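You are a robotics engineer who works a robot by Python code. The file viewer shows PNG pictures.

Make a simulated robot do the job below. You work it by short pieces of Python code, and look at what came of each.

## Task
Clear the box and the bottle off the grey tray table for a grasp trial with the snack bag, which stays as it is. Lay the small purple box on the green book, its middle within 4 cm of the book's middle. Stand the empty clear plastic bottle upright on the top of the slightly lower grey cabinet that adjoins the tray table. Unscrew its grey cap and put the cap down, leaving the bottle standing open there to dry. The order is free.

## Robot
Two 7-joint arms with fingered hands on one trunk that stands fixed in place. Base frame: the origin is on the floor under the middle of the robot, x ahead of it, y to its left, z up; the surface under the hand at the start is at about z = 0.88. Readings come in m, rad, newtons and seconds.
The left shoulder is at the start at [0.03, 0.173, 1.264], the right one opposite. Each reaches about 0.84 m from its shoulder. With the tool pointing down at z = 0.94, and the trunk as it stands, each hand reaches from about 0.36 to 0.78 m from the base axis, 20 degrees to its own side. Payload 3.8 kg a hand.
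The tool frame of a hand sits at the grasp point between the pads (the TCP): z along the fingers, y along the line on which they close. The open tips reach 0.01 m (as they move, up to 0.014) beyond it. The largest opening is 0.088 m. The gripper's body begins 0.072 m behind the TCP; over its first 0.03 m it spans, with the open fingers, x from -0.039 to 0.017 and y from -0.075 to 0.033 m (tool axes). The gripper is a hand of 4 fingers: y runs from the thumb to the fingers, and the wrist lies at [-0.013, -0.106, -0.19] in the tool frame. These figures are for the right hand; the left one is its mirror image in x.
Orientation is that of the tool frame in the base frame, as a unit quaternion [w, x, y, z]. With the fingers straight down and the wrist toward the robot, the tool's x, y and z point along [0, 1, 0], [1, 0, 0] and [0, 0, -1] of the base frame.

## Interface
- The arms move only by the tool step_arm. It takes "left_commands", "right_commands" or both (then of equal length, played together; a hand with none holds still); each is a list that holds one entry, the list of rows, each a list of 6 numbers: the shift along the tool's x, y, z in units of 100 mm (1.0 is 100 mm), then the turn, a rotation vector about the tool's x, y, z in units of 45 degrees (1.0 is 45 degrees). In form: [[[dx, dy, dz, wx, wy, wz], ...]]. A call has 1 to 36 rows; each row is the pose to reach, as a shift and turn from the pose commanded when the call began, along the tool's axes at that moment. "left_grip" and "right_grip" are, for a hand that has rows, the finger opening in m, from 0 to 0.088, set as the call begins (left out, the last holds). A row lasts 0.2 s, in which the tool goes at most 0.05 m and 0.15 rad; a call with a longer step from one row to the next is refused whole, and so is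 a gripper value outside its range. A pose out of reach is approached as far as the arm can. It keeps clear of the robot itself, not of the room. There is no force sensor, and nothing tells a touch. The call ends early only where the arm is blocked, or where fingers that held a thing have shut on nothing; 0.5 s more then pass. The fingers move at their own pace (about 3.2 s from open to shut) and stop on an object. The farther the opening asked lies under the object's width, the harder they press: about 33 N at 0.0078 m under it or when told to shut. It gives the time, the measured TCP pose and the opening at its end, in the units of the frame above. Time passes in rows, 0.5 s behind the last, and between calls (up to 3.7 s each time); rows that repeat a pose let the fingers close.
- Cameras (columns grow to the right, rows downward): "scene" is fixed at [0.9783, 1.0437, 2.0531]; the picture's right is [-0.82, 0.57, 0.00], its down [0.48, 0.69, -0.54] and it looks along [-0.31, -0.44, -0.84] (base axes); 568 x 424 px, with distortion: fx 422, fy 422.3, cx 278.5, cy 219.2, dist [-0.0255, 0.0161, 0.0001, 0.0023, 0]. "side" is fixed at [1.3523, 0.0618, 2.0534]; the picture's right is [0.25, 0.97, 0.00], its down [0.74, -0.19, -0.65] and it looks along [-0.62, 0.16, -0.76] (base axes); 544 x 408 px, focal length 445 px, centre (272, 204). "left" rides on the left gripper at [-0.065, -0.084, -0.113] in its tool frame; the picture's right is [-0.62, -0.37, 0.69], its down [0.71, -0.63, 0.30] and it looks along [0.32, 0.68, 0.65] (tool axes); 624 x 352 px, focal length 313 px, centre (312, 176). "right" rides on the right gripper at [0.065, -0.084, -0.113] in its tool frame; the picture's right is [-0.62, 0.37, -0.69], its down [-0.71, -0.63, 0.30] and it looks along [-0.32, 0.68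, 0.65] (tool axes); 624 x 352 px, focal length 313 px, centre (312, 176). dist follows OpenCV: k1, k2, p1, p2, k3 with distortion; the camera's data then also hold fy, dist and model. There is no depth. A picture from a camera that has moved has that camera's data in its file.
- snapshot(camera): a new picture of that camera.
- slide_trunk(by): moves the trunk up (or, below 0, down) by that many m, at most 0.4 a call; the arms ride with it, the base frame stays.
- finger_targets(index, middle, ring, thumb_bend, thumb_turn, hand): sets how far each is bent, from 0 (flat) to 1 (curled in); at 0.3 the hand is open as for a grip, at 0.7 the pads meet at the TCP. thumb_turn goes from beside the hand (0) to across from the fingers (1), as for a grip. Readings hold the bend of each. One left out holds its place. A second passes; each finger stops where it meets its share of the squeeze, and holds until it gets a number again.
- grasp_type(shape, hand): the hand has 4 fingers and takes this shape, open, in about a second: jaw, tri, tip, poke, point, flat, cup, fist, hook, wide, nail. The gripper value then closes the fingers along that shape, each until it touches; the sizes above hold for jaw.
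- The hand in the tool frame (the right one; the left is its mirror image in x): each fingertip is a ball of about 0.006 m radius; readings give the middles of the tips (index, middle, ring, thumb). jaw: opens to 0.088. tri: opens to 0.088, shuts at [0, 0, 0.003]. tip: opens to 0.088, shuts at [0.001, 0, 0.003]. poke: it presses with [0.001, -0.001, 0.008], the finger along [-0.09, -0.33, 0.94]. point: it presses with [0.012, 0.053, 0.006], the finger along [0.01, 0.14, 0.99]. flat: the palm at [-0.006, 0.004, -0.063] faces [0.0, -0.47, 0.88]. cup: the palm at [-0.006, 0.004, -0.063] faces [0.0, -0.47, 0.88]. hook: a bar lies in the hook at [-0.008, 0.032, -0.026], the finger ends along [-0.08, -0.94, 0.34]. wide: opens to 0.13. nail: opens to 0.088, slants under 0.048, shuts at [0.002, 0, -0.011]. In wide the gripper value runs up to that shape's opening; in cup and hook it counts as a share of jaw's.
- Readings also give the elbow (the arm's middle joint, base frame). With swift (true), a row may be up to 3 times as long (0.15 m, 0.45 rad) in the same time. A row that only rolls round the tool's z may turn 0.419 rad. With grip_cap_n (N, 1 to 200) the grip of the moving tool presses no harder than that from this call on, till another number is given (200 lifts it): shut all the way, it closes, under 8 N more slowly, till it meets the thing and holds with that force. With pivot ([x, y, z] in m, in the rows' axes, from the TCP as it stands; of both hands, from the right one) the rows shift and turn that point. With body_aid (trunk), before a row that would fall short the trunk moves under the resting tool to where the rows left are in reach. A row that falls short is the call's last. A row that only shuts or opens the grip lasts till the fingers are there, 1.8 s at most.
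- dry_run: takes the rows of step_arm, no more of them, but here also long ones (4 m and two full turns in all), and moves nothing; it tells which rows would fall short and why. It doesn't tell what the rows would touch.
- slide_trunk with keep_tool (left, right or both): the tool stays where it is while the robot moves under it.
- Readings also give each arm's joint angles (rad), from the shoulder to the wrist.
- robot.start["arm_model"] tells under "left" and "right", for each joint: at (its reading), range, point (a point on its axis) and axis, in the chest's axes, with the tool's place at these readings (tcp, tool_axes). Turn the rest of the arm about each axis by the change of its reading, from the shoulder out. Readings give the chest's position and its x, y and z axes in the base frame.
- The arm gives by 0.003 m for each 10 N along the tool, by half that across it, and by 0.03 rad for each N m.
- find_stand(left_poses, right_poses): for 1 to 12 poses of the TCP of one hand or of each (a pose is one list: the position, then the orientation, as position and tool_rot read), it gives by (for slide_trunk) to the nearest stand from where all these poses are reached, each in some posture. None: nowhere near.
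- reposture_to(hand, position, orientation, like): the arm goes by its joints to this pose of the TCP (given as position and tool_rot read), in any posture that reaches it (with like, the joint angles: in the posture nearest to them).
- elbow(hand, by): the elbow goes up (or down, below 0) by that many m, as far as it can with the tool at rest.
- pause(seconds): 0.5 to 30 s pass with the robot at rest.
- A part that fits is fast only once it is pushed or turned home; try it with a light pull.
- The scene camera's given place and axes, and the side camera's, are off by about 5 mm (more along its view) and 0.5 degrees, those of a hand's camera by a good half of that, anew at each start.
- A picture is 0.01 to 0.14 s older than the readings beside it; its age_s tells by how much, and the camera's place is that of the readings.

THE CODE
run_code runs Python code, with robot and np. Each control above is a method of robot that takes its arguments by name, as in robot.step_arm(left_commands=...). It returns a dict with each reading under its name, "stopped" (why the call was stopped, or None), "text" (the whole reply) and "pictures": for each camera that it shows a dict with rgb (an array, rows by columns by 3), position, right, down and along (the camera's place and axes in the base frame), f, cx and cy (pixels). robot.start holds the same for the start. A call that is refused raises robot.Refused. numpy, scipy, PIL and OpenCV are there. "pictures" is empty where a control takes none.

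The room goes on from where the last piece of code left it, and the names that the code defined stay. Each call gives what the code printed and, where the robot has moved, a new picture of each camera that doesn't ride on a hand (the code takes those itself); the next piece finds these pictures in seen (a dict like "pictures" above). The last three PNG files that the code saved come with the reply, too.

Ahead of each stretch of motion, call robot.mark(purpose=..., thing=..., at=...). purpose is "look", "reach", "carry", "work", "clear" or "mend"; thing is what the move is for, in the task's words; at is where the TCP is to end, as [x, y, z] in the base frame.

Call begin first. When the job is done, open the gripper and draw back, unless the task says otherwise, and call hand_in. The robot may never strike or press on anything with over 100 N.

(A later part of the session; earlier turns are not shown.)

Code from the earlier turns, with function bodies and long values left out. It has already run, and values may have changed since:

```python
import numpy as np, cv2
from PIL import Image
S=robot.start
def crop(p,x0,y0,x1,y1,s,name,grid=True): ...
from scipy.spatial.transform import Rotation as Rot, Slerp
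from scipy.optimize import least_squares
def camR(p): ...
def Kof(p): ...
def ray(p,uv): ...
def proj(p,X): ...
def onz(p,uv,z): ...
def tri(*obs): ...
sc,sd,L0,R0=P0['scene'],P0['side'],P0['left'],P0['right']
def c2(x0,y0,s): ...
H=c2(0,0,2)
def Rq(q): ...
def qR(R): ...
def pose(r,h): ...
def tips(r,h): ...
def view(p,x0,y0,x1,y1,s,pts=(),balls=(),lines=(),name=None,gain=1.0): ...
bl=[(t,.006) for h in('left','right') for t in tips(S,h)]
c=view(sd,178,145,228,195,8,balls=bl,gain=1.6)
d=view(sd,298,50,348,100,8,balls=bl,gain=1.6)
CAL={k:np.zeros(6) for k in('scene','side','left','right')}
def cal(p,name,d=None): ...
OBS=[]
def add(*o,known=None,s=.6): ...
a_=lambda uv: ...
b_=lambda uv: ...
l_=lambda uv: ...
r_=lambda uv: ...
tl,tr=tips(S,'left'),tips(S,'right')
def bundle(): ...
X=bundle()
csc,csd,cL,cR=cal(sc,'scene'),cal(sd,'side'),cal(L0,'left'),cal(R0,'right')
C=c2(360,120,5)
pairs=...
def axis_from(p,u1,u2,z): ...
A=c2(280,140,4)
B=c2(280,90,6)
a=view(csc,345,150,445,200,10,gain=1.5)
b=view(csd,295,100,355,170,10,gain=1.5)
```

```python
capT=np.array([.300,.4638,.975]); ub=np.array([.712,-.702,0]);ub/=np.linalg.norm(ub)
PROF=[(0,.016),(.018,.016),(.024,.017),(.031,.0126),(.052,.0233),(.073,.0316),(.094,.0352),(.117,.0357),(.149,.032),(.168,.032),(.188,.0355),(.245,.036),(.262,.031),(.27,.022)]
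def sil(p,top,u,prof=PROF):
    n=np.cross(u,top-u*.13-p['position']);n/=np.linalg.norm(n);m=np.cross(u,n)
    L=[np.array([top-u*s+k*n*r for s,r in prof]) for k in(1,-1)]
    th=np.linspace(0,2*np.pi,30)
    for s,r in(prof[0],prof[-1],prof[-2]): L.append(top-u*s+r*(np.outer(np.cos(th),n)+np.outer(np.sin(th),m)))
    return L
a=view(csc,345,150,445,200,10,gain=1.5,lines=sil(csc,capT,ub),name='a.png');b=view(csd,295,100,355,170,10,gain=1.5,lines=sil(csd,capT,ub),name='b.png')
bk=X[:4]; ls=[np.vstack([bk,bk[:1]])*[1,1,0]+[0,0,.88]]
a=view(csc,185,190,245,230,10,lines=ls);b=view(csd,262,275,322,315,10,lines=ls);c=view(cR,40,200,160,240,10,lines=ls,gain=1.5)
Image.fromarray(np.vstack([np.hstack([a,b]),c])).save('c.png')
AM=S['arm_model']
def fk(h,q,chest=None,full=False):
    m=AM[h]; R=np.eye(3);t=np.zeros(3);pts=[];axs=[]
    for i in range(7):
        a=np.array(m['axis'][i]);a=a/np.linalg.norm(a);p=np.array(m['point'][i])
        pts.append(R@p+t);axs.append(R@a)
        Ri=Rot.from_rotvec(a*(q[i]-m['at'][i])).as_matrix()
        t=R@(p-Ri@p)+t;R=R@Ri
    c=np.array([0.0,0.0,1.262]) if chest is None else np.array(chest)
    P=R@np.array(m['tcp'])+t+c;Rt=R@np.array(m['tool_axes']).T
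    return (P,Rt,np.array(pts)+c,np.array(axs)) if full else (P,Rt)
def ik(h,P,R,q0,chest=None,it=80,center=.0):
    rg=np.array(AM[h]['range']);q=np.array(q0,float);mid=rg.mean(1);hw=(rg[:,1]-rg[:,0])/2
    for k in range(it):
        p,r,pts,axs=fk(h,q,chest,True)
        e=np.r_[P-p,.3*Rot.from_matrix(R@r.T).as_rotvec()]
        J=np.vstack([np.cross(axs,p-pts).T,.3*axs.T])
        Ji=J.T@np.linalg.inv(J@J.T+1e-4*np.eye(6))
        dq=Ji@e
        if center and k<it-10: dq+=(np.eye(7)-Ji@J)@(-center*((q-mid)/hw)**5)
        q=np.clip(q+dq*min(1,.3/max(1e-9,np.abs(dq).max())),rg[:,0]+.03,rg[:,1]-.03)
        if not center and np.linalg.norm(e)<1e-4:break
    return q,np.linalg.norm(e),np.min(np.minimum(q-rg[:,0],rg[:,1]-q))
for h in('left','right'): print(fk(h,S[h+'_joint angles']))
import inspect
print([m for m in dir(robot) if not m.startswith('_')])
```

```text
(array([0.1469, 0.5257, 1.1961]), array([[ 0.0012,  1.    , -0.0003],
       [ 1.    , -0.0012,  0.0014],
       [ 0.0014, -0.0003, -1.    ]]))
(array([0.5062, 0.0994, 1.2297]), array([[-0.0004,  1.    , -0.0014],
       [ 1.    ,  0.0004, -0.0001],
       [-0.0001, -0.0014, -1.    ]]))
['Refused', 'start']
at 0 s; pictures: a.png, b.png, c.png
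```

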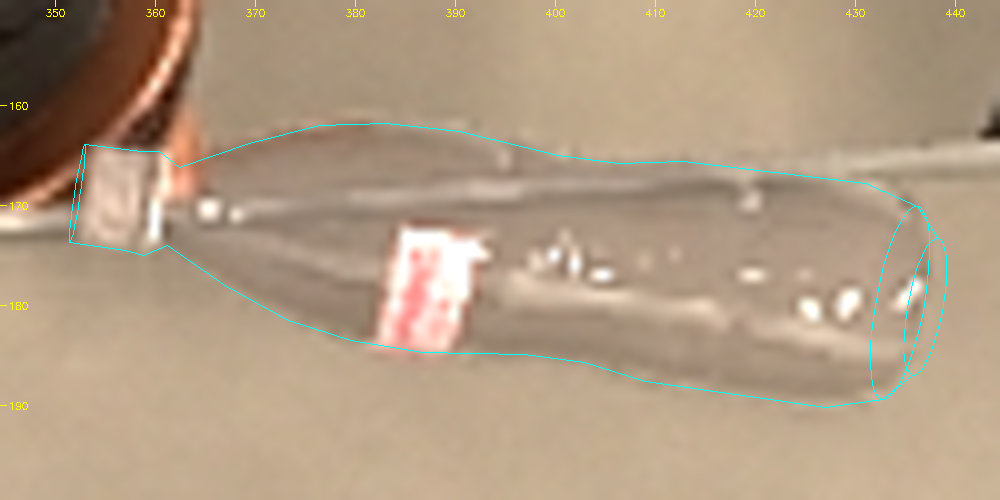

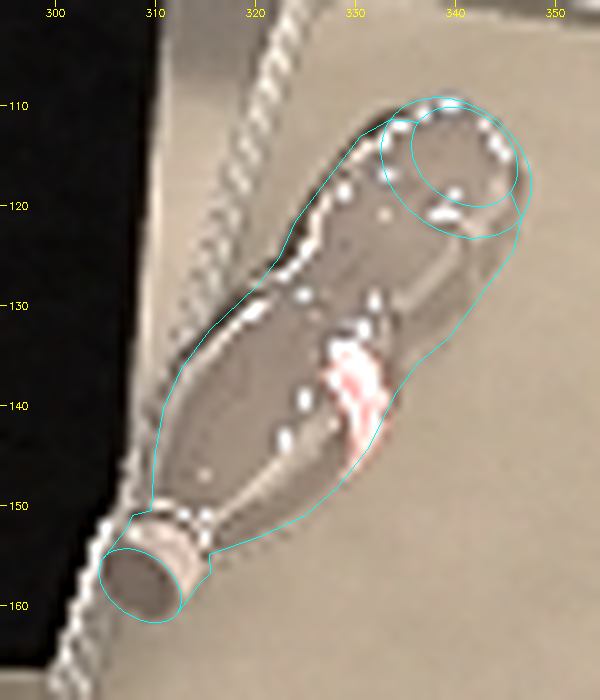

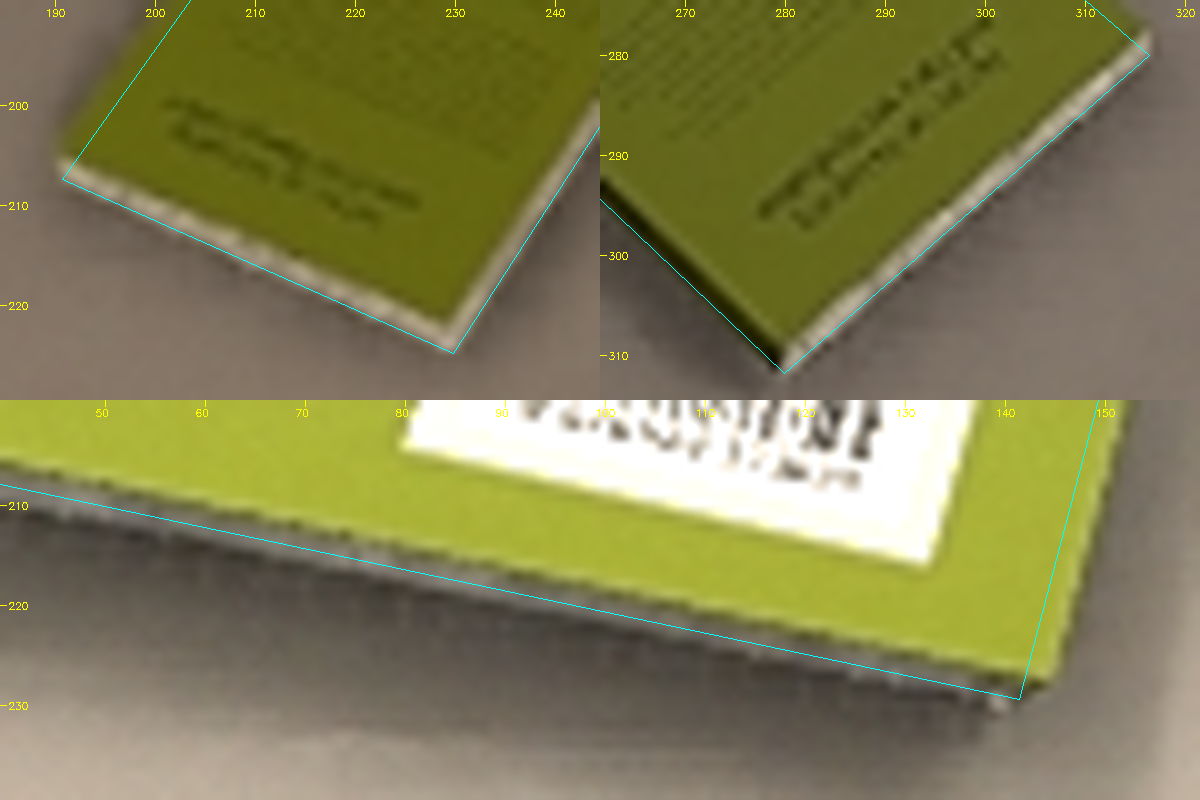

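```python
from scipy.interpolate import BSpline
RD=np.array([[0,1,0],[1,0,0],[0,0,-1.]])
def Rz(d): return Rot.from_euler('z',d,degrees=True).as_matrix()
def down(yaw): return Rz(yaw)@RD
def sideL(a):
    a=np.radians(a); return np.array([[0,0,-1],[-np.sin(a),np.cos(a),0],[np.cos(a),np.sin(a),0]]).T
CMD={h:(np.array(S[h+'_position']),RD.copy()) for h in('left','right')}
def rows(h,poses,frm=None):
    p0,R0_=CMD[h] if frm is None else frm
    return [[[float(v) for v in np.r_[R0_.T@(p-p0)*10,Rot.from_matrix(R0_.T@R).as_rotvec()/(np.pi/4)]] for p,R in poses]]
def ease(n,a=.25):
    t=np.linspace(0,1,2001);v=np.minimum(1,np.minimum(t,1-t)/a);v=np.sin(v*np.pi/2)**1.0
    s=np.cumsum(v);s=(s-s[0])/(s[-1]-s[0]);return np.interp(np.arange(1,n+1)/n,t,s)
def path(frm,ctrl,R1,n=None,rw=(0,1),v=.04,w=.12):
    p0,Ra=frm;C=np.array([p0]+[np.array(c,float) for c in ctrl]);k=min(3,len(C)-1) if len(C)<4 else 2
    kn=np.r_[[0]*k,np.linspace(0,1,len(C)-k+1),[1]*k];P=BSpline(kn,C,k)(np.linspace(0,1,800))
    L=np.r_[0,np.cumsum(np.linalg.norm(np.diff(P,axis=0),axis=1))+1e-9*np.arange(1,800)];rv=Rot.from_matrix(Ra.T@R1).as_rotvec()
    for m in([n] if n else range(2,80)):
        out=[]
        for s in ease(m):
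            p=np.array([np.interp(s*L[-1],L,P[:,i]) for i in range(3)]);u=np.clip((s-rw[0])/(rw[1]-rw[0]),0,1)
            if rw!=(0,1): u=.5*u+.5*(3*u*u-2*u**3)
            out.append((p,Ra@Rot.from_rotvec(rv*u).as_matrix()))
        al=[frm]+out
        if n or all(np.linalg.norm(a[0]-b[0])<=v and Rot.from_matrix(a[1].T@b[1]).magnitude()<=w for a,b in zip(al[:-1],al[1:])): return out
LOG=[]
def go(left=None,right=None,**kw):
    a={}
    if left and right:
        n=max(len(left),len(right));left=left+[left[-1]]*(n-len(left));right=right+[right[-1]]*(n-len(right))
    if left:a['left_commands']=rows('left',left)
    if right:a['right_commands']=rows('right',right)
    r=robot.step_arm(**a,**kw);LOG.append(r)
    for h,ps in(('left',left),('right',right)):
        if ps:
            CMD[h]=ps[-1];p,R=pose(r,h)
            print(h,'n',len(ps),'pos',p,'err',p-ps[-1][0],'rot',np.degrees(Rot.from_matrix(R@ps[-1][1].T).as_rotvec()).round(2),'open',r[h+'_opening'],'bend',r[h+'_bend'],'q',r[h+'_joint angles'],'elbow',r[h+'_elbow'])
    print('t',r['time'],'stopped',r['stopped'],'chest',r['chest position'],list(r['pictures']));return r
def dry(h,poses):
    r=robot.dry_run(**{h+'_commands':rows(h,poses)});print(r['text'][:900]);return r
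boxC=X[6:10].mean(0);bookC=X[:4].mean(0)
lx=(X[7]-X[6]+X[8]-X[9]);yawB=np.degrees(np.arctan2(lx[1],lx[0]))-90;print(boxC,bookC,yawB)
gB=np.r_[boxC[:2],.957];pB=np.r_[bookC[:2],.913];up=np.array([0,0,1.])
gT=capT-ub*.153-up*.008;spot=np.array([.53,.035,.99])
dry('left',[(gB+.1*up,down(yawB)),(gB,down(yawB)),(gB+.07*up,down(yawB)),(pB+.1*up,down(29)),(pB,down(29)),(pB+.15*up,down(29)),(gT+.12*up,down(45.4)),(gT,down(45.4)),(gT+.15*up,down(45.4)),(spot+.08*up,sideL(-55)),(spot,sideL(-55))])
for a in(-30,-45,-60,-75,-90):
    q=S['left_joint angles']
    for p,R in path(CMD['left'],[gT],down(45.4))+path((gT,down(45.4)),[gT+.2*up,spot+.15*up,spot],sideL(a)): q,e,m=ik('left',p,R,q,center=.1,it=20)
    print(a,q,e,m,fk('left',q,full=True)[2][[3,5]].ravel())
cp=np.array([.53,.035,1.137])
for sg in(1,-1):
    q=S['right_joint angles']
    for y in range(0,200,15):
        q,e,m=ik('right',cp,down(sg*y),q,center=.1,it=40);print(sg*y,q,round(e,4),round(m,2),fk('right',q,full=True)[2][3])
```

```text
[0.4694 0.6569 0.9797] [0.65   0.2405 0.8943] 51.95092520904936
left hand would fall short: row 4, 5, 6, 7, 10, 11 (row 4: joint 1, 2 at its end (1 is at the shoulder); short by 0.069 m and 0.052 rad; another posture of the arm reaches the last pose; with body_aid the robot looks for a place from which the rows are in reach)
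left fingertips at the last pose, as now bent (base frame): [[0.572, 0.062, 0.996], [0.573, 0.061, 0.982], [0.571, 0.064, 0.968], [0.49, 0.006, 0.991]]
-30 [ 0.6224  1.752   0.6088  1.8795  2.5978  1.7202 -2.6903] 2.783494717196716e-16 0.26451222186058976 [0.295  0.2989 1.1242 0.3126 0.0381 0.9774]
-45 [ 0.5912  1.5709  0.4507  1.9172  2.5297  1.5139 -2.4793] 2.922636390891605e-16 0.33268044488834425 [0.306  0.319  1.1751 0.3208 0.0943 0.9774]
-60 [ 0.4374  1.4122  0.2047  1.8754  2.4099  1.4006 -2.1418] 3.657322763028084e-16 0.4524608400140244 [0.3261 0.3017 1.2332 0.3433 0.1464 0.9774]
-75 [ 0.3973  1.3574  0.0882  1.7575  2.1348  1.2703 -1.8739] 3.037796912410099e-16 0.7020833181464345 [0.3284 0.2993 1.2523 0.3785 0.1909 0.9774]
-90 [ 0.3914  1.3594  0.0458  1.5693  1.7943  1.1953 -1.5813] 1.3800929680460888e-16 0.7001158509513974 [0.3286 0.2988 1.2517 0.424  0.2248 0.9774]
0 [-0.7026  0.7598 -0.2959  1.7835 -1.156   0.4061  1.4509] 0.0 0.78 [ 0.2246 -0.1035  1.5119]
15 [-0.5712  0.7155 -0.1953  1.8061 -1.1564  0.2763  1.1572] 0.0 0.76 [ 0.2334 -0.134   1.5115]
30 [-0.2966  0.6976  0.0899  1.7881 -1.0602  0.2632  0.7104] 0.0 0.78 [ 0.2527 -0.1835  1.4976]
45 [ 0.0179  0.7591  0.4547  1.7308 -0.9309  0.3643  0.2114] 0.0 0.83 [ 0.275  -0.2359  1.4652]
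60 [ 0.2215  0.8814  0.7312  1.6375 -0.8309  0.5363 -0.2271] 0.0 0.93 [ 0.294  -0.2701  1.4237]
75 [ 0.3023  1.0081  0.895   1.5126 -0.7542  0.7431 -0.5952] 0.0 1.05 [ 0.3096 -0.281   1.3862]
90 [ 0.297   1.1097  0.9713  1.36   -0.6843  0.9623 -0.9148] 0.0 0.95 [ 0.3229 -0.2722  1.3599]
105 [ 0.2339  1.1835  0.9781  1.182  -0.6147  1.1846 -1.2067] 0.0 0.82 [ 0.3343 -0.2489  1.345 ]
120 [ 0.1297  1.2421  0.9263  0.9765 -0.547   1.4099 -1.4867] 0.0 0.6 [ 0.3428 -0.2139  1.337 ]
135 [-0.0062  1.3085  0.8263  0.7291 -0.4889  1.6462 -1.769 ] 0.0 0.36 [ 0.3472 -0.168   1.3287]
150 [-0.2152  1.4762  0.7002  0.2421 -0.4828  1.9771 -2.1113] 0.003 0.03 [ 0.341  -0.0889  1.2969]
165 [-0.1921  1.3758  0.5982  0.4974 -0.4507  1.9346 -2.2848] 0.0417 0.07 [ 0.342  -0.1091  1.3218]
180 [-0.2553  1.3729  0.4844  0.4974 -0.465   1.9322 -2.5379] 0.0665 0.07 [ 0.3375 -0.0934  1.3264]
195 [-0.3232  1.3732  0.3677  0.4974 -0.4996  1.9406 -2.8085] 0.0815 0.07 [ 0.3317 -0.0766  1.3306]
0 [-0.7026  0.7598 -0.2959  1.7835 -1.156   0.4061  1.4509] 0.0 0.78 [ 0.2246 -0.1035  1.5119]
-15 [-0.7944  0.821  -0.362   1.7219 -1.0337  0.5603  1.609 ] 0.0 0.84 [ 0.2198 -0.0757  1.5061]
-30 [-0.8546  0.8952 -0.4127  1.6247 -0.8769  0.7284  1.719 ] 0.0 0.94 [ 0.219  -0.0502  1.495 ]
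-45 [-0.896   0.9832 -0.4728  1.4964 -0.7022  0.9027  1.8047] 0.0 1.07 [ 0.2209 -0.0258  1.4786]
-60 [-0.9207  1.0851 -0.5534  1.3408 -0.5149  1.0855  1.8783] 0.0 0.92 [ 0.2257 -0.003   1.4565]
-75 [-0.9227  1.1989 -0.6558  1.1599 -0.32    1.2839  1.9529] 0.0 0.72 [0.2345 0.0155 1.4282]
-90 [-0.8887  1.3164 -0.7661  0.9508 -0.1306  1.5055  2.0496] 0.0 0.5 [0.2496 0.0247 1.3948]
-105 [-0.8016  1.4263 -0.8509  0.696   0.0327  1.7535  2.1972] 0.0 0.25 [0.2732 0.0186 1.3573]
-120 [-0.6157  1.5545 -0.833   0.2653  0.1293  1.9771  2.4382] 0.0424 0.03 [ 0.3084 -0.0123  1.3015]
-135 [-0.6114  1.5002 -0.7863  0.3649  0.2182  1.9508  2.6827] 0.0928 0.06 [ 0.309  -0.0178  1.3168]
-150 [-0.5663  1.4792 -0.7459  0.3649  0.3241  1.9282  2.9265] 0.1039 0.08 [ 0.3157 -0.0309  1.3182]
-165 [-0.5452  1.4763 -0.835   0.3649  0.5248  1.9352  2.972 ] 0.1393 0.03 [ 0.3198 -0.0396  1.3185]
-180 [-0.536   1.4885 -1.0407  0.3649  0.8384  1.9744  2.972 ] 0.1986 0.03 [ 0.3229 -0.0465  1.318 ]
-195 [-0.4372  1.5397 -1.2555  0.1883  1.1967  1.9771  2.972 ] 0.2184 0.03 [ 0.3363 -0.0737  1.2978]
at 0 s; pictures: scene, side
```

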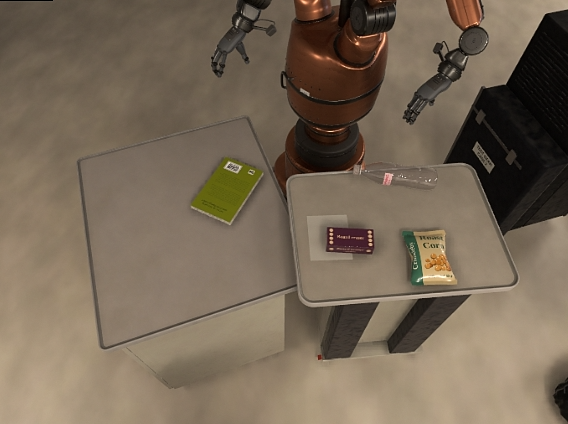

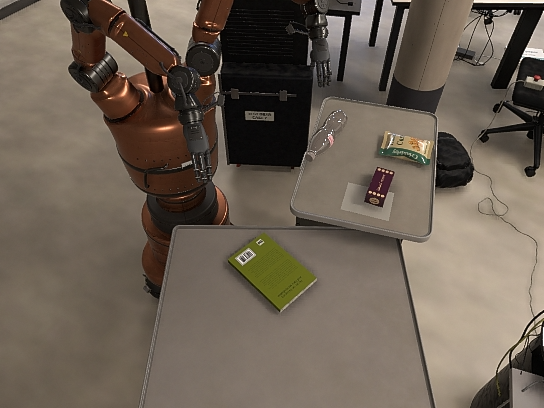

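```python
r=dry('left',[(gB+.1*up,down(yawB)),(gB,down(yawB))]);print({k:v for k,v in r.items() if k not in('pictures','text')})
for y in(52,29,0,-20):
    print('box yaw',y);dry('left',[(gB+.1*up,down(yawB)),(gB,down(yawB)),(gB+.07*up,down(yawB)),(pB+.1*up,down(y)),(pB,down(y))])
for a in(-45,-60,-75,-90):
    print('bottle',a);dry('left',[(gT+.12*up,down(45.4)),(gT,down(45.4)),(gT+.15*up,down(45.4)),(spot+.1*up,sideL(a)),(spot,sideL(a))])
q=S['left_joint angles']
for p,R in path(CMD['left'],[gB+.1*up,gB],down(yawB))+path((gB,down(yawB)),[gB+.1*up,pB+.15*up,pB],down(29)):
    q,e,m=ik('left',p,R,q);print(p,q,round(e,4),fk('left',q,full=True)[2][3])
```

```text
every row is in reach
left fingertips at the last pose, as now bent (base frame): [[0.504, 0.693, 0.956], [0.493, 0.702, 0.955], [0.482, 0.711, 0.958], [0.439, 0.618, 0.957]]
{'stopped': None, 'every row is in reach': '', 'left fingertips at the last pose, as now bent (base frame)': [[0.504, 0.693, 0.956], [0.493, 0.702, 0.955], [0.482, 0.711, 0.958], [0.439, 0.618, 0.957]]}
box yaw 52
left hand would fall short: row 4, 5 (row 4: joint 1, 2 at its end (1 is at the shoulder); short by 0.108 m and 0.0 rad; another posture of the arm reaches the last pose; with body_aid the robot looks for a place from which the rows are in reach)
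left fingertips at the last pose, as now bent (base frame): [[0.684, 0.276, 0.912], [0.674, 0.286, 0.911], [0.663, 0.294, 0.914], [0.62, 0.201, 0.913]]
box yaw 29
left hand would fall short: row 4, 5 (row 4: joint 1, 2 at its end (1 is at the shoulder); short by 0.069 m and 0.052 rad; another posture of the arm reaches the last pose; with body_aid the robot looks for a place from which the rows are in reach)
left fingertips at the last pose, as now bent (base frame): [[0.696, 0.26, 0.912], [0.69, 0.273, 0.911], [0.683, 0.285, 0.914], [0.607, 0.217, 0.913]]
box yaw 0
every row is in reach
left fingertips at the last pose, as now bent (base frame): [[0.699, 0.236, 0.912], [0.7, 0.25, 0.911], [0.7, 0.264, 0.914], [0.6, 0.241, 0.913]]
box yaw -20
every row is in reach
left fingertips at the last pose, as now bent (base frame): [[0.695, 0.219, 0.912], [0.7, 0.232, 0.911], [0.705, 0.245, 0.914], [0.603, 0.258, 0.913]]
bottle -45
left hand would fall short: row 4, 5 (row 4: joint 4 at its end (1 is at the shoulder); short by 0.381 m and 0.96 rad; another posture of the arm reaches the last pose; with body_aid the robot looks for a place from which the rows are in reach)
left fingertips at the last pose, as now bent (base frame): [[0.566, 0.068, 0.996], [0.568, 0.068, 0.982], [0.566, 0.071, 0.968], [0.496, -0.001, 0.991]]
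bottle -60
every row is in reach
left fingertips at the last pose, as now bent (base frame): [[0.574, 0.058, 0.996], [0.575, 0.058, 0.982], [0.574, 0.06, 0.968], [0.488, 0.009, 0.991]]
bottle -75
every row is in reach
left fingertips at the last pose, as now bent (base frame): [[0.578, 0.046, 0.996], [0.579, 0.045, 0.982], [0.579, 0.048, 0.968], [0.482, 0.021, 0.991]]
bottle -90
every row is in reach
left fingertips at the last pose, as now bent (base frame): [[0.579, 0.033, 0.996], [0.58, 0.032, 0.982], [0.58, 0.035, 0.968], [0.48, 0.034, 0.991]]
[0.154  0.5285 1.1927] [ 1.3241 -0.0614 -0.1789  2.0396  0.7945  0.9317 -2.0214] 0.0 [0.0272 0.2994 1.5611]
[0.1743 0.5367 1.1838] [ 1.2981 -0.0305 -0.1472  2.0327  0.8257  0.8523 -1.9701] 0.0 [0.0315 0.3082 1.5572]
[0.2034 0.5486 1.1706] [ 1.2595  0.0208 -0.1048  2.0143  0.8662  0.7385 -1.8974] 0.0 [0.039  0.322  1.5503]
[0.2356 0.5617 1.1553] [ 1.2146  0.0866 -0.0638  1.9815  0.9027  0.6145 -1.8156] 0.0 [0.0496 0.3386 1.5406]
[0.2677 0.5748 1.1394] [ 1.1656  0.1611 -0.0325  1.935   0.926   0.4952 -1.7279] 0.0 [0.0628 0.3556 1.5284]
[0.2995 0.5877 1.1226] [ 1.1085  0.2434 -0.0174  1.8745  0.9307  0.3847 -1.6277] 0.0 [0.0791 0.3721 1.5137]
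[0.3307 0.6004 1.1048] [ 1.0352  0.3327 -0.0307  1.7998  0.915   0.2897 -1.5085] 0.0001 [0.0996 0.3863 1.4966]
[0.3613 0.6129 1.0857] [ 0.9392  0.4296 -0.0857  1.7101  0.89    0.2188 -1.3726] 0.0001 [0.1255 0.3965 1.4772]
[0.391 0.625 1.065] [ 0.8277  0.5371 -0.1806  1.6052  0.8765  0.1776 -1.2312] 0.0 [0.1569 0.4009 1.4551]
[0.4192 0.6365 1.042 ] [ 0.7182  0.6599 -0.3011  1.4848  0.8842  0.1653 -1.0879] 0.0 [0.1918 0.3996 1.4288]
[0.4445 0.6468 1.0157] [ 0.6268  0.7999 -0.4328  1.3513  0.9086  0.1766 -0.9368] 0.0 [0.2265 0.3934 1.3965]
[0.4623 0.654  0.9877] [ 0.5719  0.9355 -0.5459  1.2302  0.9375  0.1939 -0.7948] 0.0 [0.2531 0.3861 1.3623]
[0.4689 0.6567 0.9653] [ 0.5545  1.0219 -0.6031  1.164   0.9593  0.1931 -0.7084] 0.0001 [0.2659 0.382  1.3387]
[0.4694 0.6569 0.957 ] [ 0.5527  1.0472 -0.6148  1.1491  0.9677  0.1864 -0.6855] 0.0 [0.269  0.3811 1.3314]
[0.4696 0.6567 0.9639] [ 0.5446  1.0321 -0.6215  1.1597  0.9631  0.1945 -0.6861] 0.0001 [0.2684 0.3799 1.3366]
[0.4712 0.6529 0.9831] [ 0.5133  0.9894 -0.6426  1.1951  0.9502  0.2127 -0.6843] 0.0 [0.2676 0.3747 1.352 ]
[0.4776 0.6382 1.0083] [ 0.4458  0.9311 -0.6771  1.2609  0.9321  0.2235 -0.6738] 0.0 [0.2684 0.3619 1.3748]
[0.4895 0.6107 1.0297] [ 0.347   0.881  -0.718   1.3431  0.9146  0.2154 -0.652 ] 0.0001 [0.2716 0.342  1.3972]
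[0.5041 0.577  1.0437] [ 0.2378  0.8531 -0.76    1.418   0.902   0.1976 -0.6207] 0.0 [0.2764 0.319  1.4142]
[0.5194 0.5416 1.0521] [ 0.1294  0.8468 -0.8023  1.4769  0.8951  0.1808 -0.5826] 0.0 [0.2821 0.2951 1.4255]
[0.535  0.5057 1.057 ] [ 0.0241  0.8587 -0.845   1.5198  0.8936  0.1698 -0.5389] 0.0 [0.2884 0.2701 1.4323]
[0.5507 0.4695 1.0594] [-0.0766  0.8865 -0.8877  1.5473  0.8969  0.1669 -0.4902] 0.0 [0.295  0.2439 1.435 ]
[0.5664 0.4333 1.06  ] [-0.1712  0.9283 -0.9297  1.5598  0.9036  0.1732 -0.4367] 0.0 [0.3014 0.2166 1.4341]
[0.5821 0.3971 1.0581] [-0.2562  0.9827 -0.9675  1.5573  0.9129  0.1867 -0.3792] 0.0 [0.3074 0.1888 1.4292]
[0.5976 0.3613 1.0527] [-0.3281  1.0485 -0.9981  1.5398  0.9239  0.2043 -0.3189] 0.0 [0.3129 0.1616 1.42  ]
[0.6128 0.3263 1.0425] [-0.3836  1.1241 -1.0187  1.507   0.9361  0.2217 -0.2579] 0.0 [0.3181 0.1365 1.4061]
[0.6269 0.2937 1.0255] [-0.4179  1.2075 -1.026   1.4595  0.9499  0.2324 -0.2011] 0.0 [0.3234 0.1153 1.3872]
[0.6387 0.2665 0.9999] [-0.4247  1.2938 -1.0148  1.3997  0.9655  0.2272 -0.1586] 0.0 [0.3294 0.101  1.3634]
[0.6462 0.2493 0.9682] [-0.4019  1.3695 -0.9832  1.3379  0.9803  0.201  -0.1445] 0.0 [0.3356 0.0967 1.3384]
[0.6492 0.2423 0.9393] [-0.3632  1.4224 -0.9421  1.2865  0.9895  0.165  -0.1557] 0.0 [0.3409 0.1002 1.3178]
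[0.65   0.2406 0.9198] [-0.3297  1.4524 -0.9086  1.2524  0.9919  0.1364 -0.1725] 0.0 [0.3441 0.1056 1.3045]
[0.65   0.2405 0.913 ] [-0.3168  1.4621 -0.896   1.2404  0.9917  0.1259 -0.1796] 0.0001 [0.3452 0.1079 1.3   ]
at 0 s; pictures: scene, side
```

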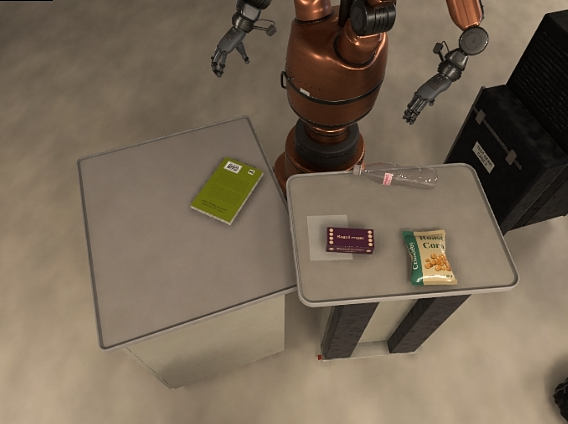

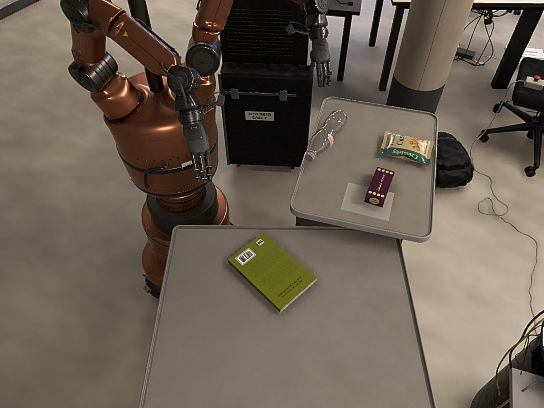

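```python
def dry(h,poses):
    try: r=robot.dry_run(**{h+'_commands':rows(h,poses)});print(r['text'].split('\n')[0])
    except robot.Refused as e: print('refused',e)
for y in(0,-10,-25):
  for a in(-65,-80):
    print(y,a,end=' ');dry('left',[(gB+.1*up,down(yawB)),(gB,down(yawB)),(gB+.07*up,down(yawB)),(pB+.1*up,down(y)),(pB,down(y)),(pB+.15*up,down(y)),(gT+.12*up,down(45.4)),(gT,down(45.4)),(gT+.15*up,down(45.4)),(spot+.1*up,sideL(a)),(spot,sideL(a))])
for y0 in(-45,-60,-75,-90):
  for y1 in(90,105,120,135):
    print(y0,y1,end=' ');dry('right',[(cp+.08*up,down(y0)),(cp,down(y0))]+[(cp,down(y)) for y in np.linspace(y0,y1,8)[1:]]+[(cp,down(y)) for y in np.linspace(y1,y0,8)[1:]]+[(cp,down(y)) for y in np.linspace(y0,y1,8)[1:]][:3])
```

```text
0 -65 every row is in reach
0 -80 every row is in reach
-10 -65 every row is in reach
-10 -80 every row is in reach
-25 -65 every row is in reach
-25 -80 every row is in reach
-45 90 every row is in reach
-45 105 every row is in reach
-45 120 every row is in reach
-45 135 every row is in reach
-60 90 every row is in reach
-60 105 every row is in reach
-60 120 every row is in reach
-60 135 every row is in reach
-75 90 every row is in reach
-75 105 every row is in reach
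-75 120 every row is in reach
-75 135 every row is in reach
-90 90 every row is in reach
-90 105 every row is in reach
-90 120 every row is in reach
-90 135 every row is in reach
at 0 s; pictures: scene, side
```

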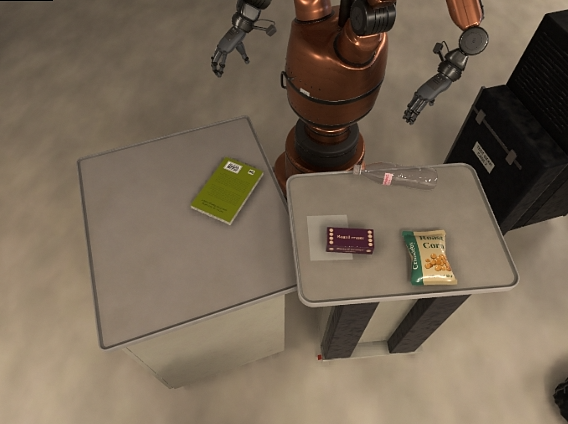

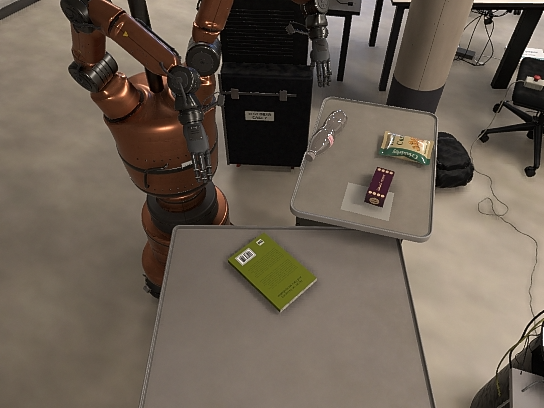

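```python
gB=np.r_[boxC[:2],.958]-down(yawB)[:,0]*.004
robot.mark(purpose='reach',thing='small purple box',at=gB.tolist())
r=go(left=path(CMD['left'],[gB+np.array([-.06,-.025,.17]),gB+.06*up],down(yawB)),left_grip=.088)
def snap(n):
    r=robot.snapshot(camera=n);return r['pictures'][n]
L1=r['pictures'].get('left') or snap('left')
bx=X[6:10];bl_=[np.vstack([bx,bx[:1]]),np.vstack([bx,bx[:1]])*[1,1,0]+[0,0,.939],np.vstack([X[10:14],X[10:11]])]
view(cal(L1,'left'),0,0,624,352,2,lines=bl_,balls=[(t,.006) for t in tips(r,'left')],pts=X[15:19],name='a.png',gain=1.5);
```

```text
left n 13 pos [0.4717 0.6547 1.0226] err [-0.0009  0.0002  0.0046] rot [-0.25 -0.03 -0.23] open 0.0876 bend [0.3, 0.3, 0.3, 0.3, 0.97] q [0.483, 0.909, -0.649, 1.218, 0.717, 0.248, -0.466] elbow [0.2591, 0.3706, 1.3822]
t 3.7 stopped None chest [0.0008, 0.0019, 1.2622] []
at 4 s; pictures: scene, side, a.png
```

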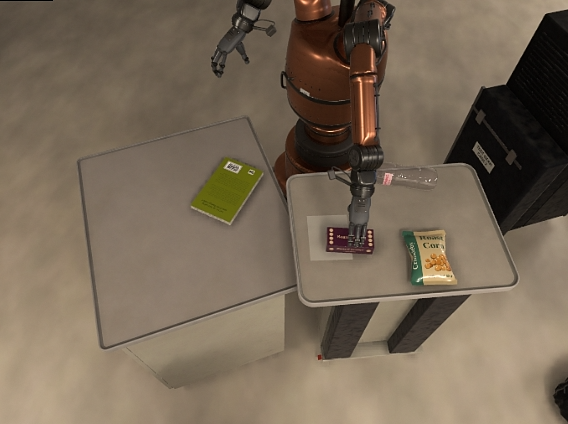

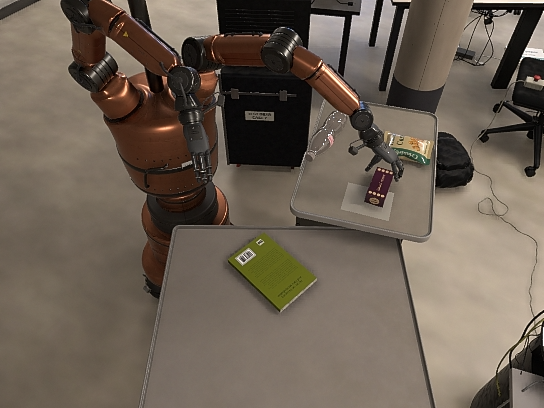

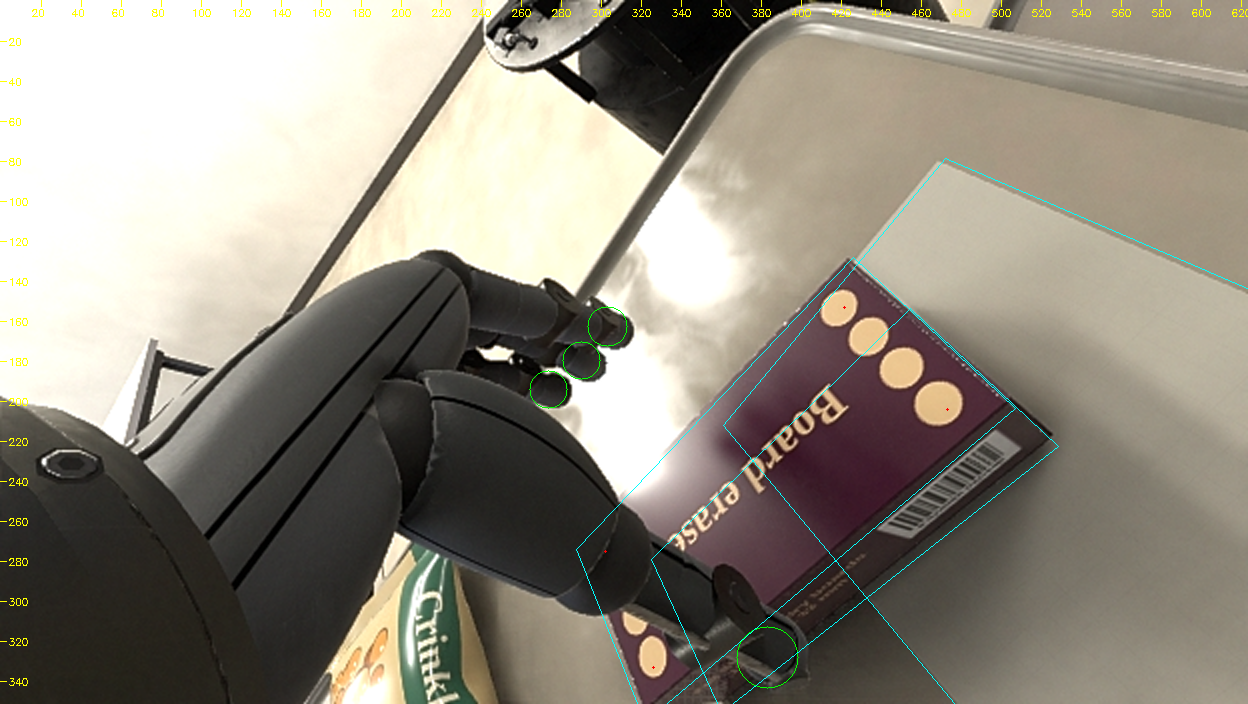

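```python
def state(n='left'):
    r=robot.snapshot(camera=n)
    for h in('left','right'):
        if h+'_position' in r:
            p,R=pose(r,h);print(h,p,'err',p-CMD[h][0],np.degrees(Rot.from_matrix(R@CMD[h][1].T).as_rotvec()).round(2),r[h+'_opening'],r[h+'_fingertips'])
    return r,r['pictures'][n]
s,L1=state()
r=go(left=path(CMD['left'],[gB],down(yawB),v=.022))
r=go(left=[CMD['left']],left_grip=.045,grip_cap_n=12)
s,L2=state()
view(cal(L2,'left'),0,0,624,352,2,lines=bl_,balls=[(t,.006) for t in tips(r,'left')],pts=X[15:19],name='a.png',gain=1.5);
```

```text
left n 4 pos [0.4724 0.6555 0.9571] err [-0.0002  0.001  -0.0009] rot [-0.22  0.07 -0.23] open 0.0876 bend [0.3, 0.3, 0.3, 0.3, 0.97] q [0.586, 1.028, -0.532, 1.143, 0.731, 0.161, -0.506] elbow [0.2632, 0.386, 1.3329]
t 4.9 stopped None chest [0.0009, 0.0021, 1.2622] []
left n 1 pos [0.4721 0.6554 0.9573] err [-0.0005  0.0009 -0.0007] rot [-0.22  0.07 -0.23] open 0.058 bend [0.44, 0.44, 0.44, 0.43, 0.99] q [0.586, 1.028, -0.532, 1.143, 0.731, 0.161, -0.508] elbow [0.2624, 0.3902, 1.335]
t 6.1 stopped None chest [0.0009, 0.0019, 1.2622] []
at 6 s; pictures: scene, side, a.png
```

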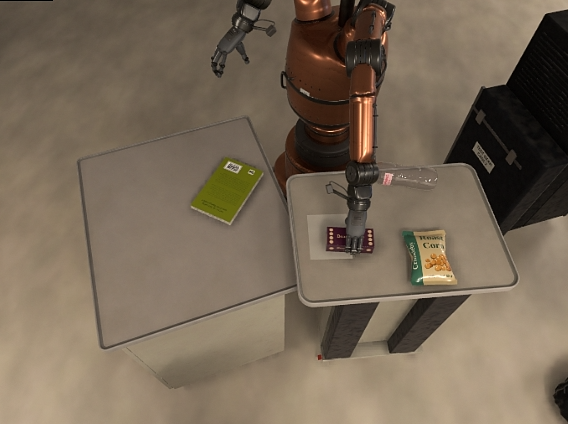

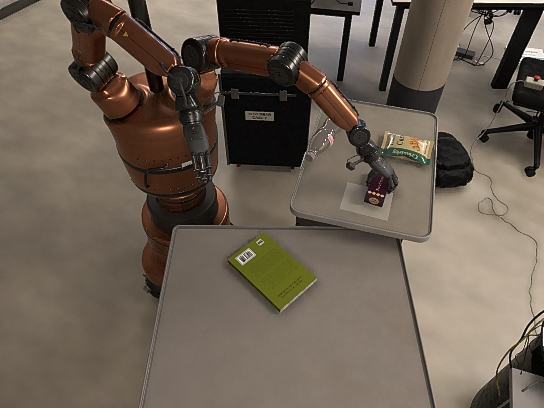

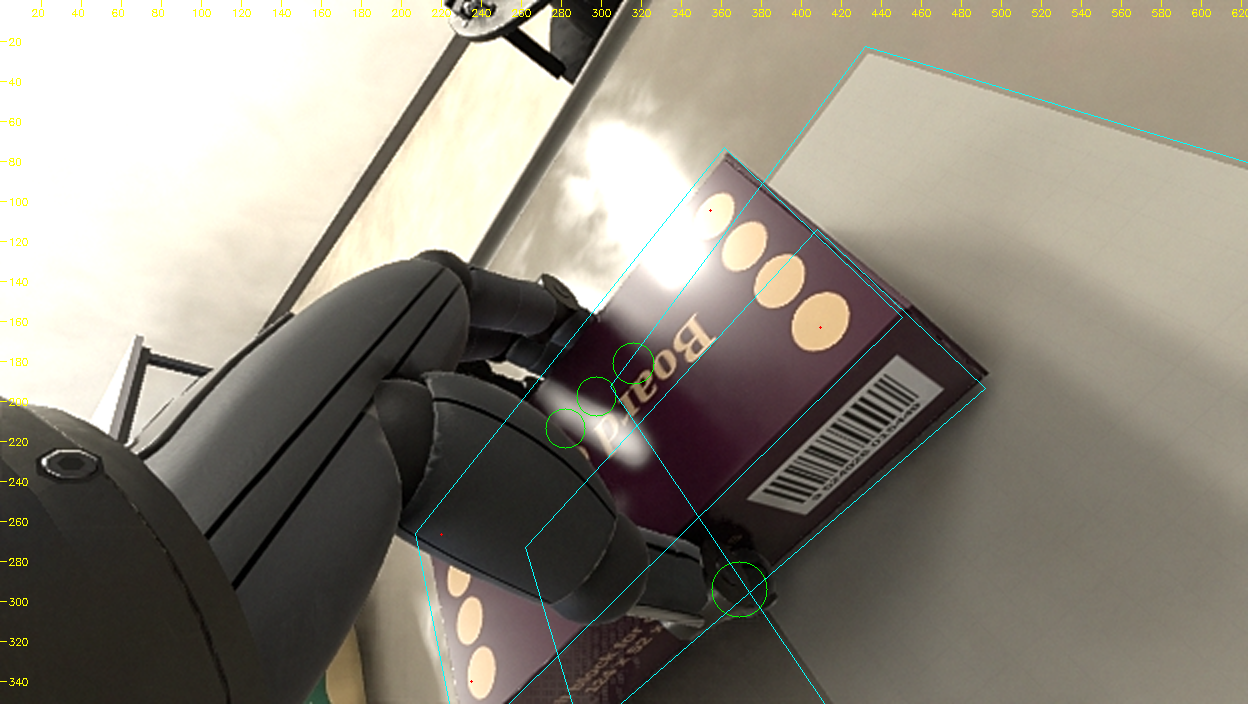

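```python
pB=np.r_[bookC[:2],.913]-down(0)[:,0]*.004
ps=path(CMD['left'],[gB+.09*up,pB+.15*up,pB+.03*up],down(0),rw=(.08,.92))
dry('left',ps+[(pB,down(0))])
robot.mark(purpose='carry',thing='small purple box',at=pB.tolist())
r=go(left=ps)
s,L3=state();print(s['text'])
bk_=[np.vstack([bk,bk[:1]]),np.vstack([bk,bk[:1]])*[1,1,0]+[0,0,.88]]
view(cal(L3,'left'),0,0,624,352,2,lines=bk_,name='a.png',gain=1.3);
R3=snap('right');view(cal(R3,'right'),0,0,624,352,2,lines=bk_,name='b.png');
```

```text
every row is in reach
left n 17 pos [0.6495 0.2375 0.946 ] err [-0.0005  0.001   0.003 ] rot [-0.41 -0.08 -0.  ] open 0.0582 bend [0.44, 0.44, 0.45, 0.43, 0.99] q [0.091, 1.127, -0.223, 1.319, 0.415, 0.007, -0.646] elbow [0.334, 0.2424, 1.3505]
t 9.9 stopped None chest [0.001, 0.0018, 1.2622] []
taken
at 10 s; pictures: scene, side, a.png, b.png
```

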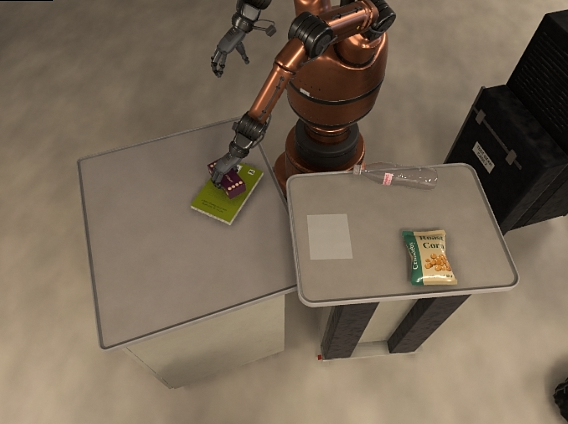

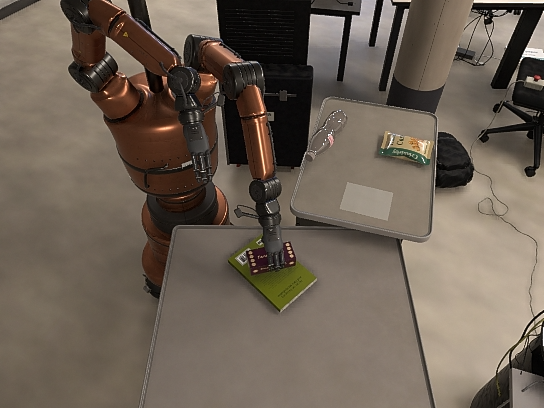

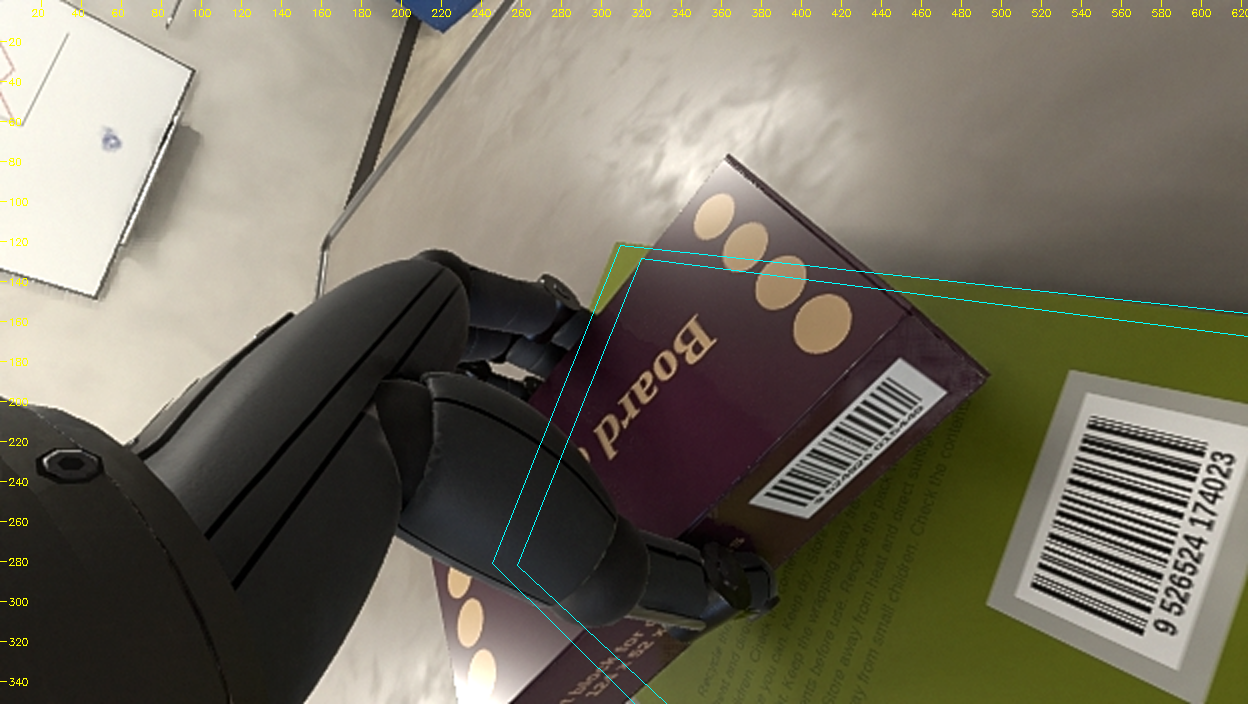

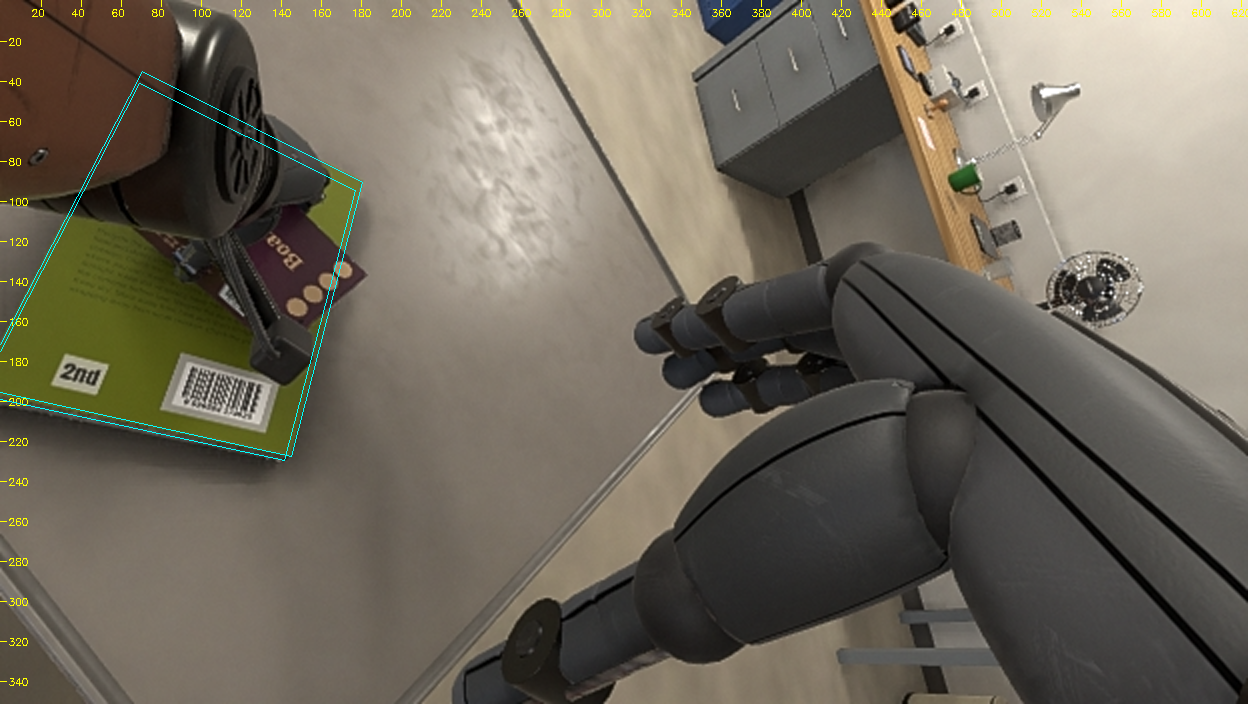

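```python
pB[2]=.9125
r=go(left=path(CMD['left'],[pB],down(0),n=4))
r=go(left=[CMD['left']],left_grip=.088)
robot.mark(purpose='reach',thing='clear plastic bottle',at=gT.tolist())
yawT=45.4
ps=path(CMD['left'],[pB+.17*up,gT+.17*up+np.array([.04,-.03,0]),gT+.075*up],down(yawT),rw=(.15,.95))
r=go(left=ps)
s,L4=state();c=cal(L4,'left')
view(c,0,0,624,352,2,lines=sil(c,capT,ub),name='a.png',gain=1.5);
```

```text
left n 4 pos [0.651  0.2365 0.917 ] err [ 0.001  -0.      0.0045] rot [-0.41 -0.08  0.16] open 0.0557 bend [0.45, 0.44, 0.45, 0.46, 0.99] q [0.127, 1.204, -0.194, 1.258, 0.401, -0.017, -0.651] elbow [0.3406, 0.2441, 1.326]
t 11.1 stopped None chest [0.001, 0.0019, 1.2622] []
left n 1 pos [0.6506 0.2362 0.9155] err [ 0.0006 -0.0003  0.003 ] rot [-0.24  0.24  0.  ] open 0.0864 bend [0.3, 0.3, 0.29, 0.3, 0.97] q [0.117, 1.208, -0.213, 1.253, 0.407, -0.007, -0.644] elbow [0.3428, 0.2426, 1.3238]
t 12.4 stopped None chest [0.0009, 0.0018, 1.2622] []
left n 22 pos [0.1908 0.5726 1.0449] err [-0.0003  0.0014  0.0029] rot [0.04 0.11 0.08] open 0.0864 bend [0.3, 0.3, 0.29, 0.3, 0.97] q [1.379, 0.276, 0.052, 2.21, -0.798, -0.337, 0.257] elbow [0.0563, 0.3891, 1.5068]
t 17.3 stopped None chest [0.0008, 0.0019, 1.2621] []
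at 17 s; pictures: scene, side, a.png
```

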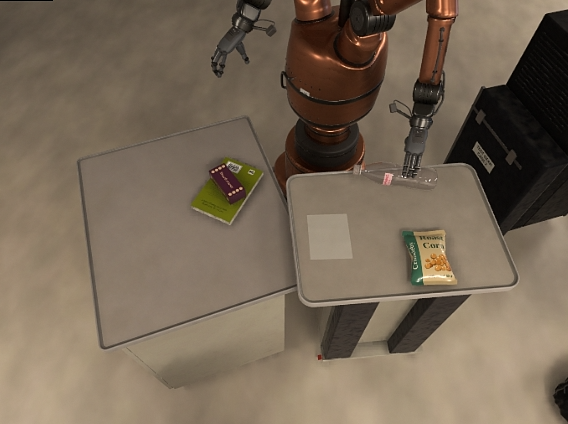

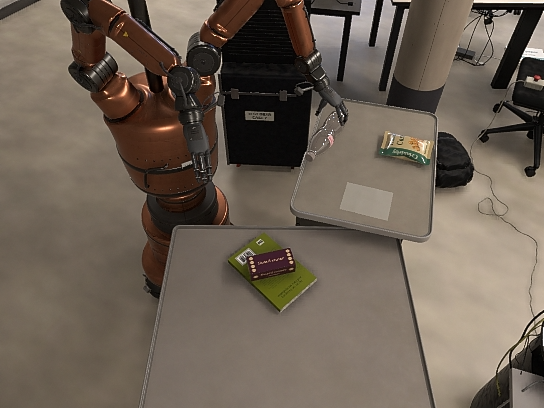

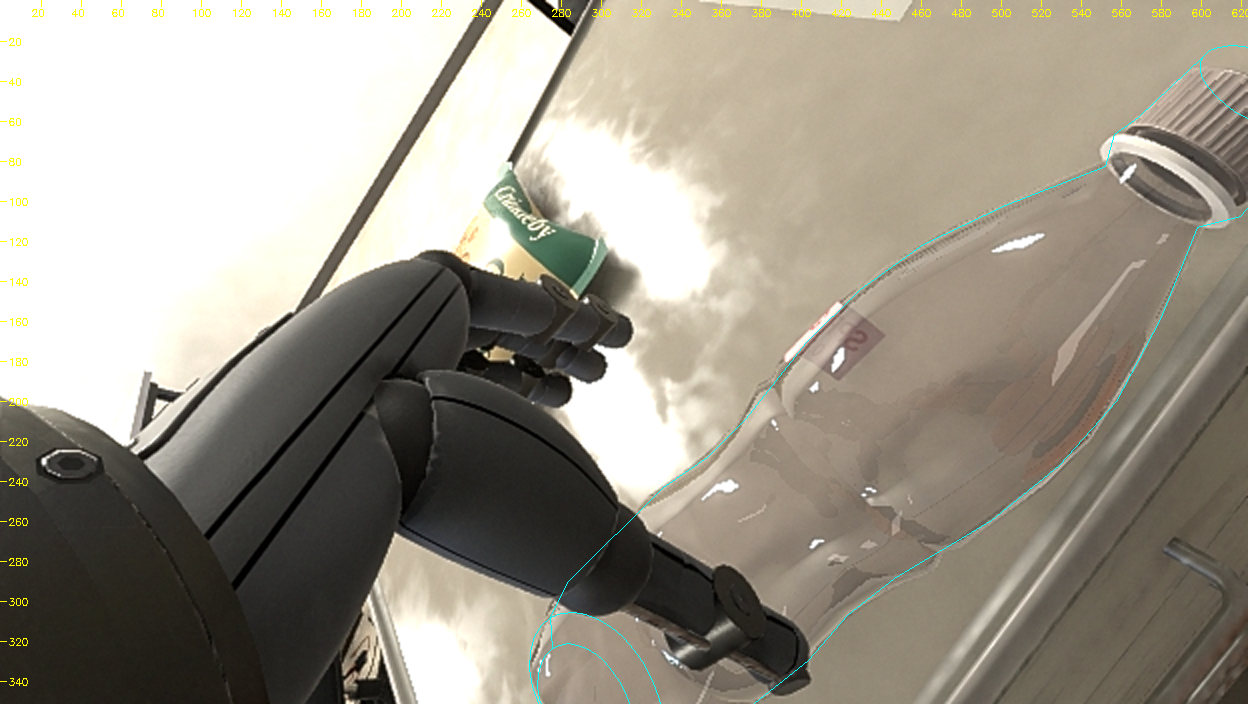

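```python
gT=capT-ub*.154;gT[2]=.969
r=go(left=path(CMD['left'],[gT],down(yawT),v=.022))
s,L5=state()
r=go(left=[CMD['left']],left_grip=.045,grip_cap_n=16);rG=r
s,L6=state();c=cal(L6,'left');print(r['left_fingertips'])
view(c,0,0,624,352,2,lines=sil(c,capT,ub),name='b.png',gain=1.5);c=cal(L5,'left');view(c,0,0,624,352,2,lines=sil(c,capT,ub),name='a.png',gain=1.5);
```

```text
left n 5 pos [0.1907 0.5726 0.9706] err [0.0004 0.0007 0.0016] rot [-0.06  0.15  0.04] open 0.0864 bend [0.3, 0.3, 0.29, 0.3, 0.97] q [1.304, 0.508, -0.056, 2.155, -0.618, -0.503, 0.063] elbow [0.0756, 0.4329, 1.4496]
t 18.7 stopped None chest [0.0008, 0.002, 1.2621] []
left n 1 pos [0.1907 0.5725 0.9709] err [0.0004 0.0006 0.0019] rot [0.09 0.21 0.19] open 0.0585 bend [0.44, 0.45, 0.43, 0.43, 0.99] q [1.302, 0.506, -0.056, 2.155, -0.618, -0.503, 0.061] elbow [0.0756, 0.4329, 1.4496]
t 20.0 stopped None chest [0.0008, 0.002, 1.2621] []
[[-0.0036, 0.0353, 0.003], [0.0102, 0.0335, 0.0029], [0.0231, 0.0367, -0.0003], [-0.0005, -0.0348, 0.0033]]
at 20 s; pictures: scene, side, b.png, a.png
```

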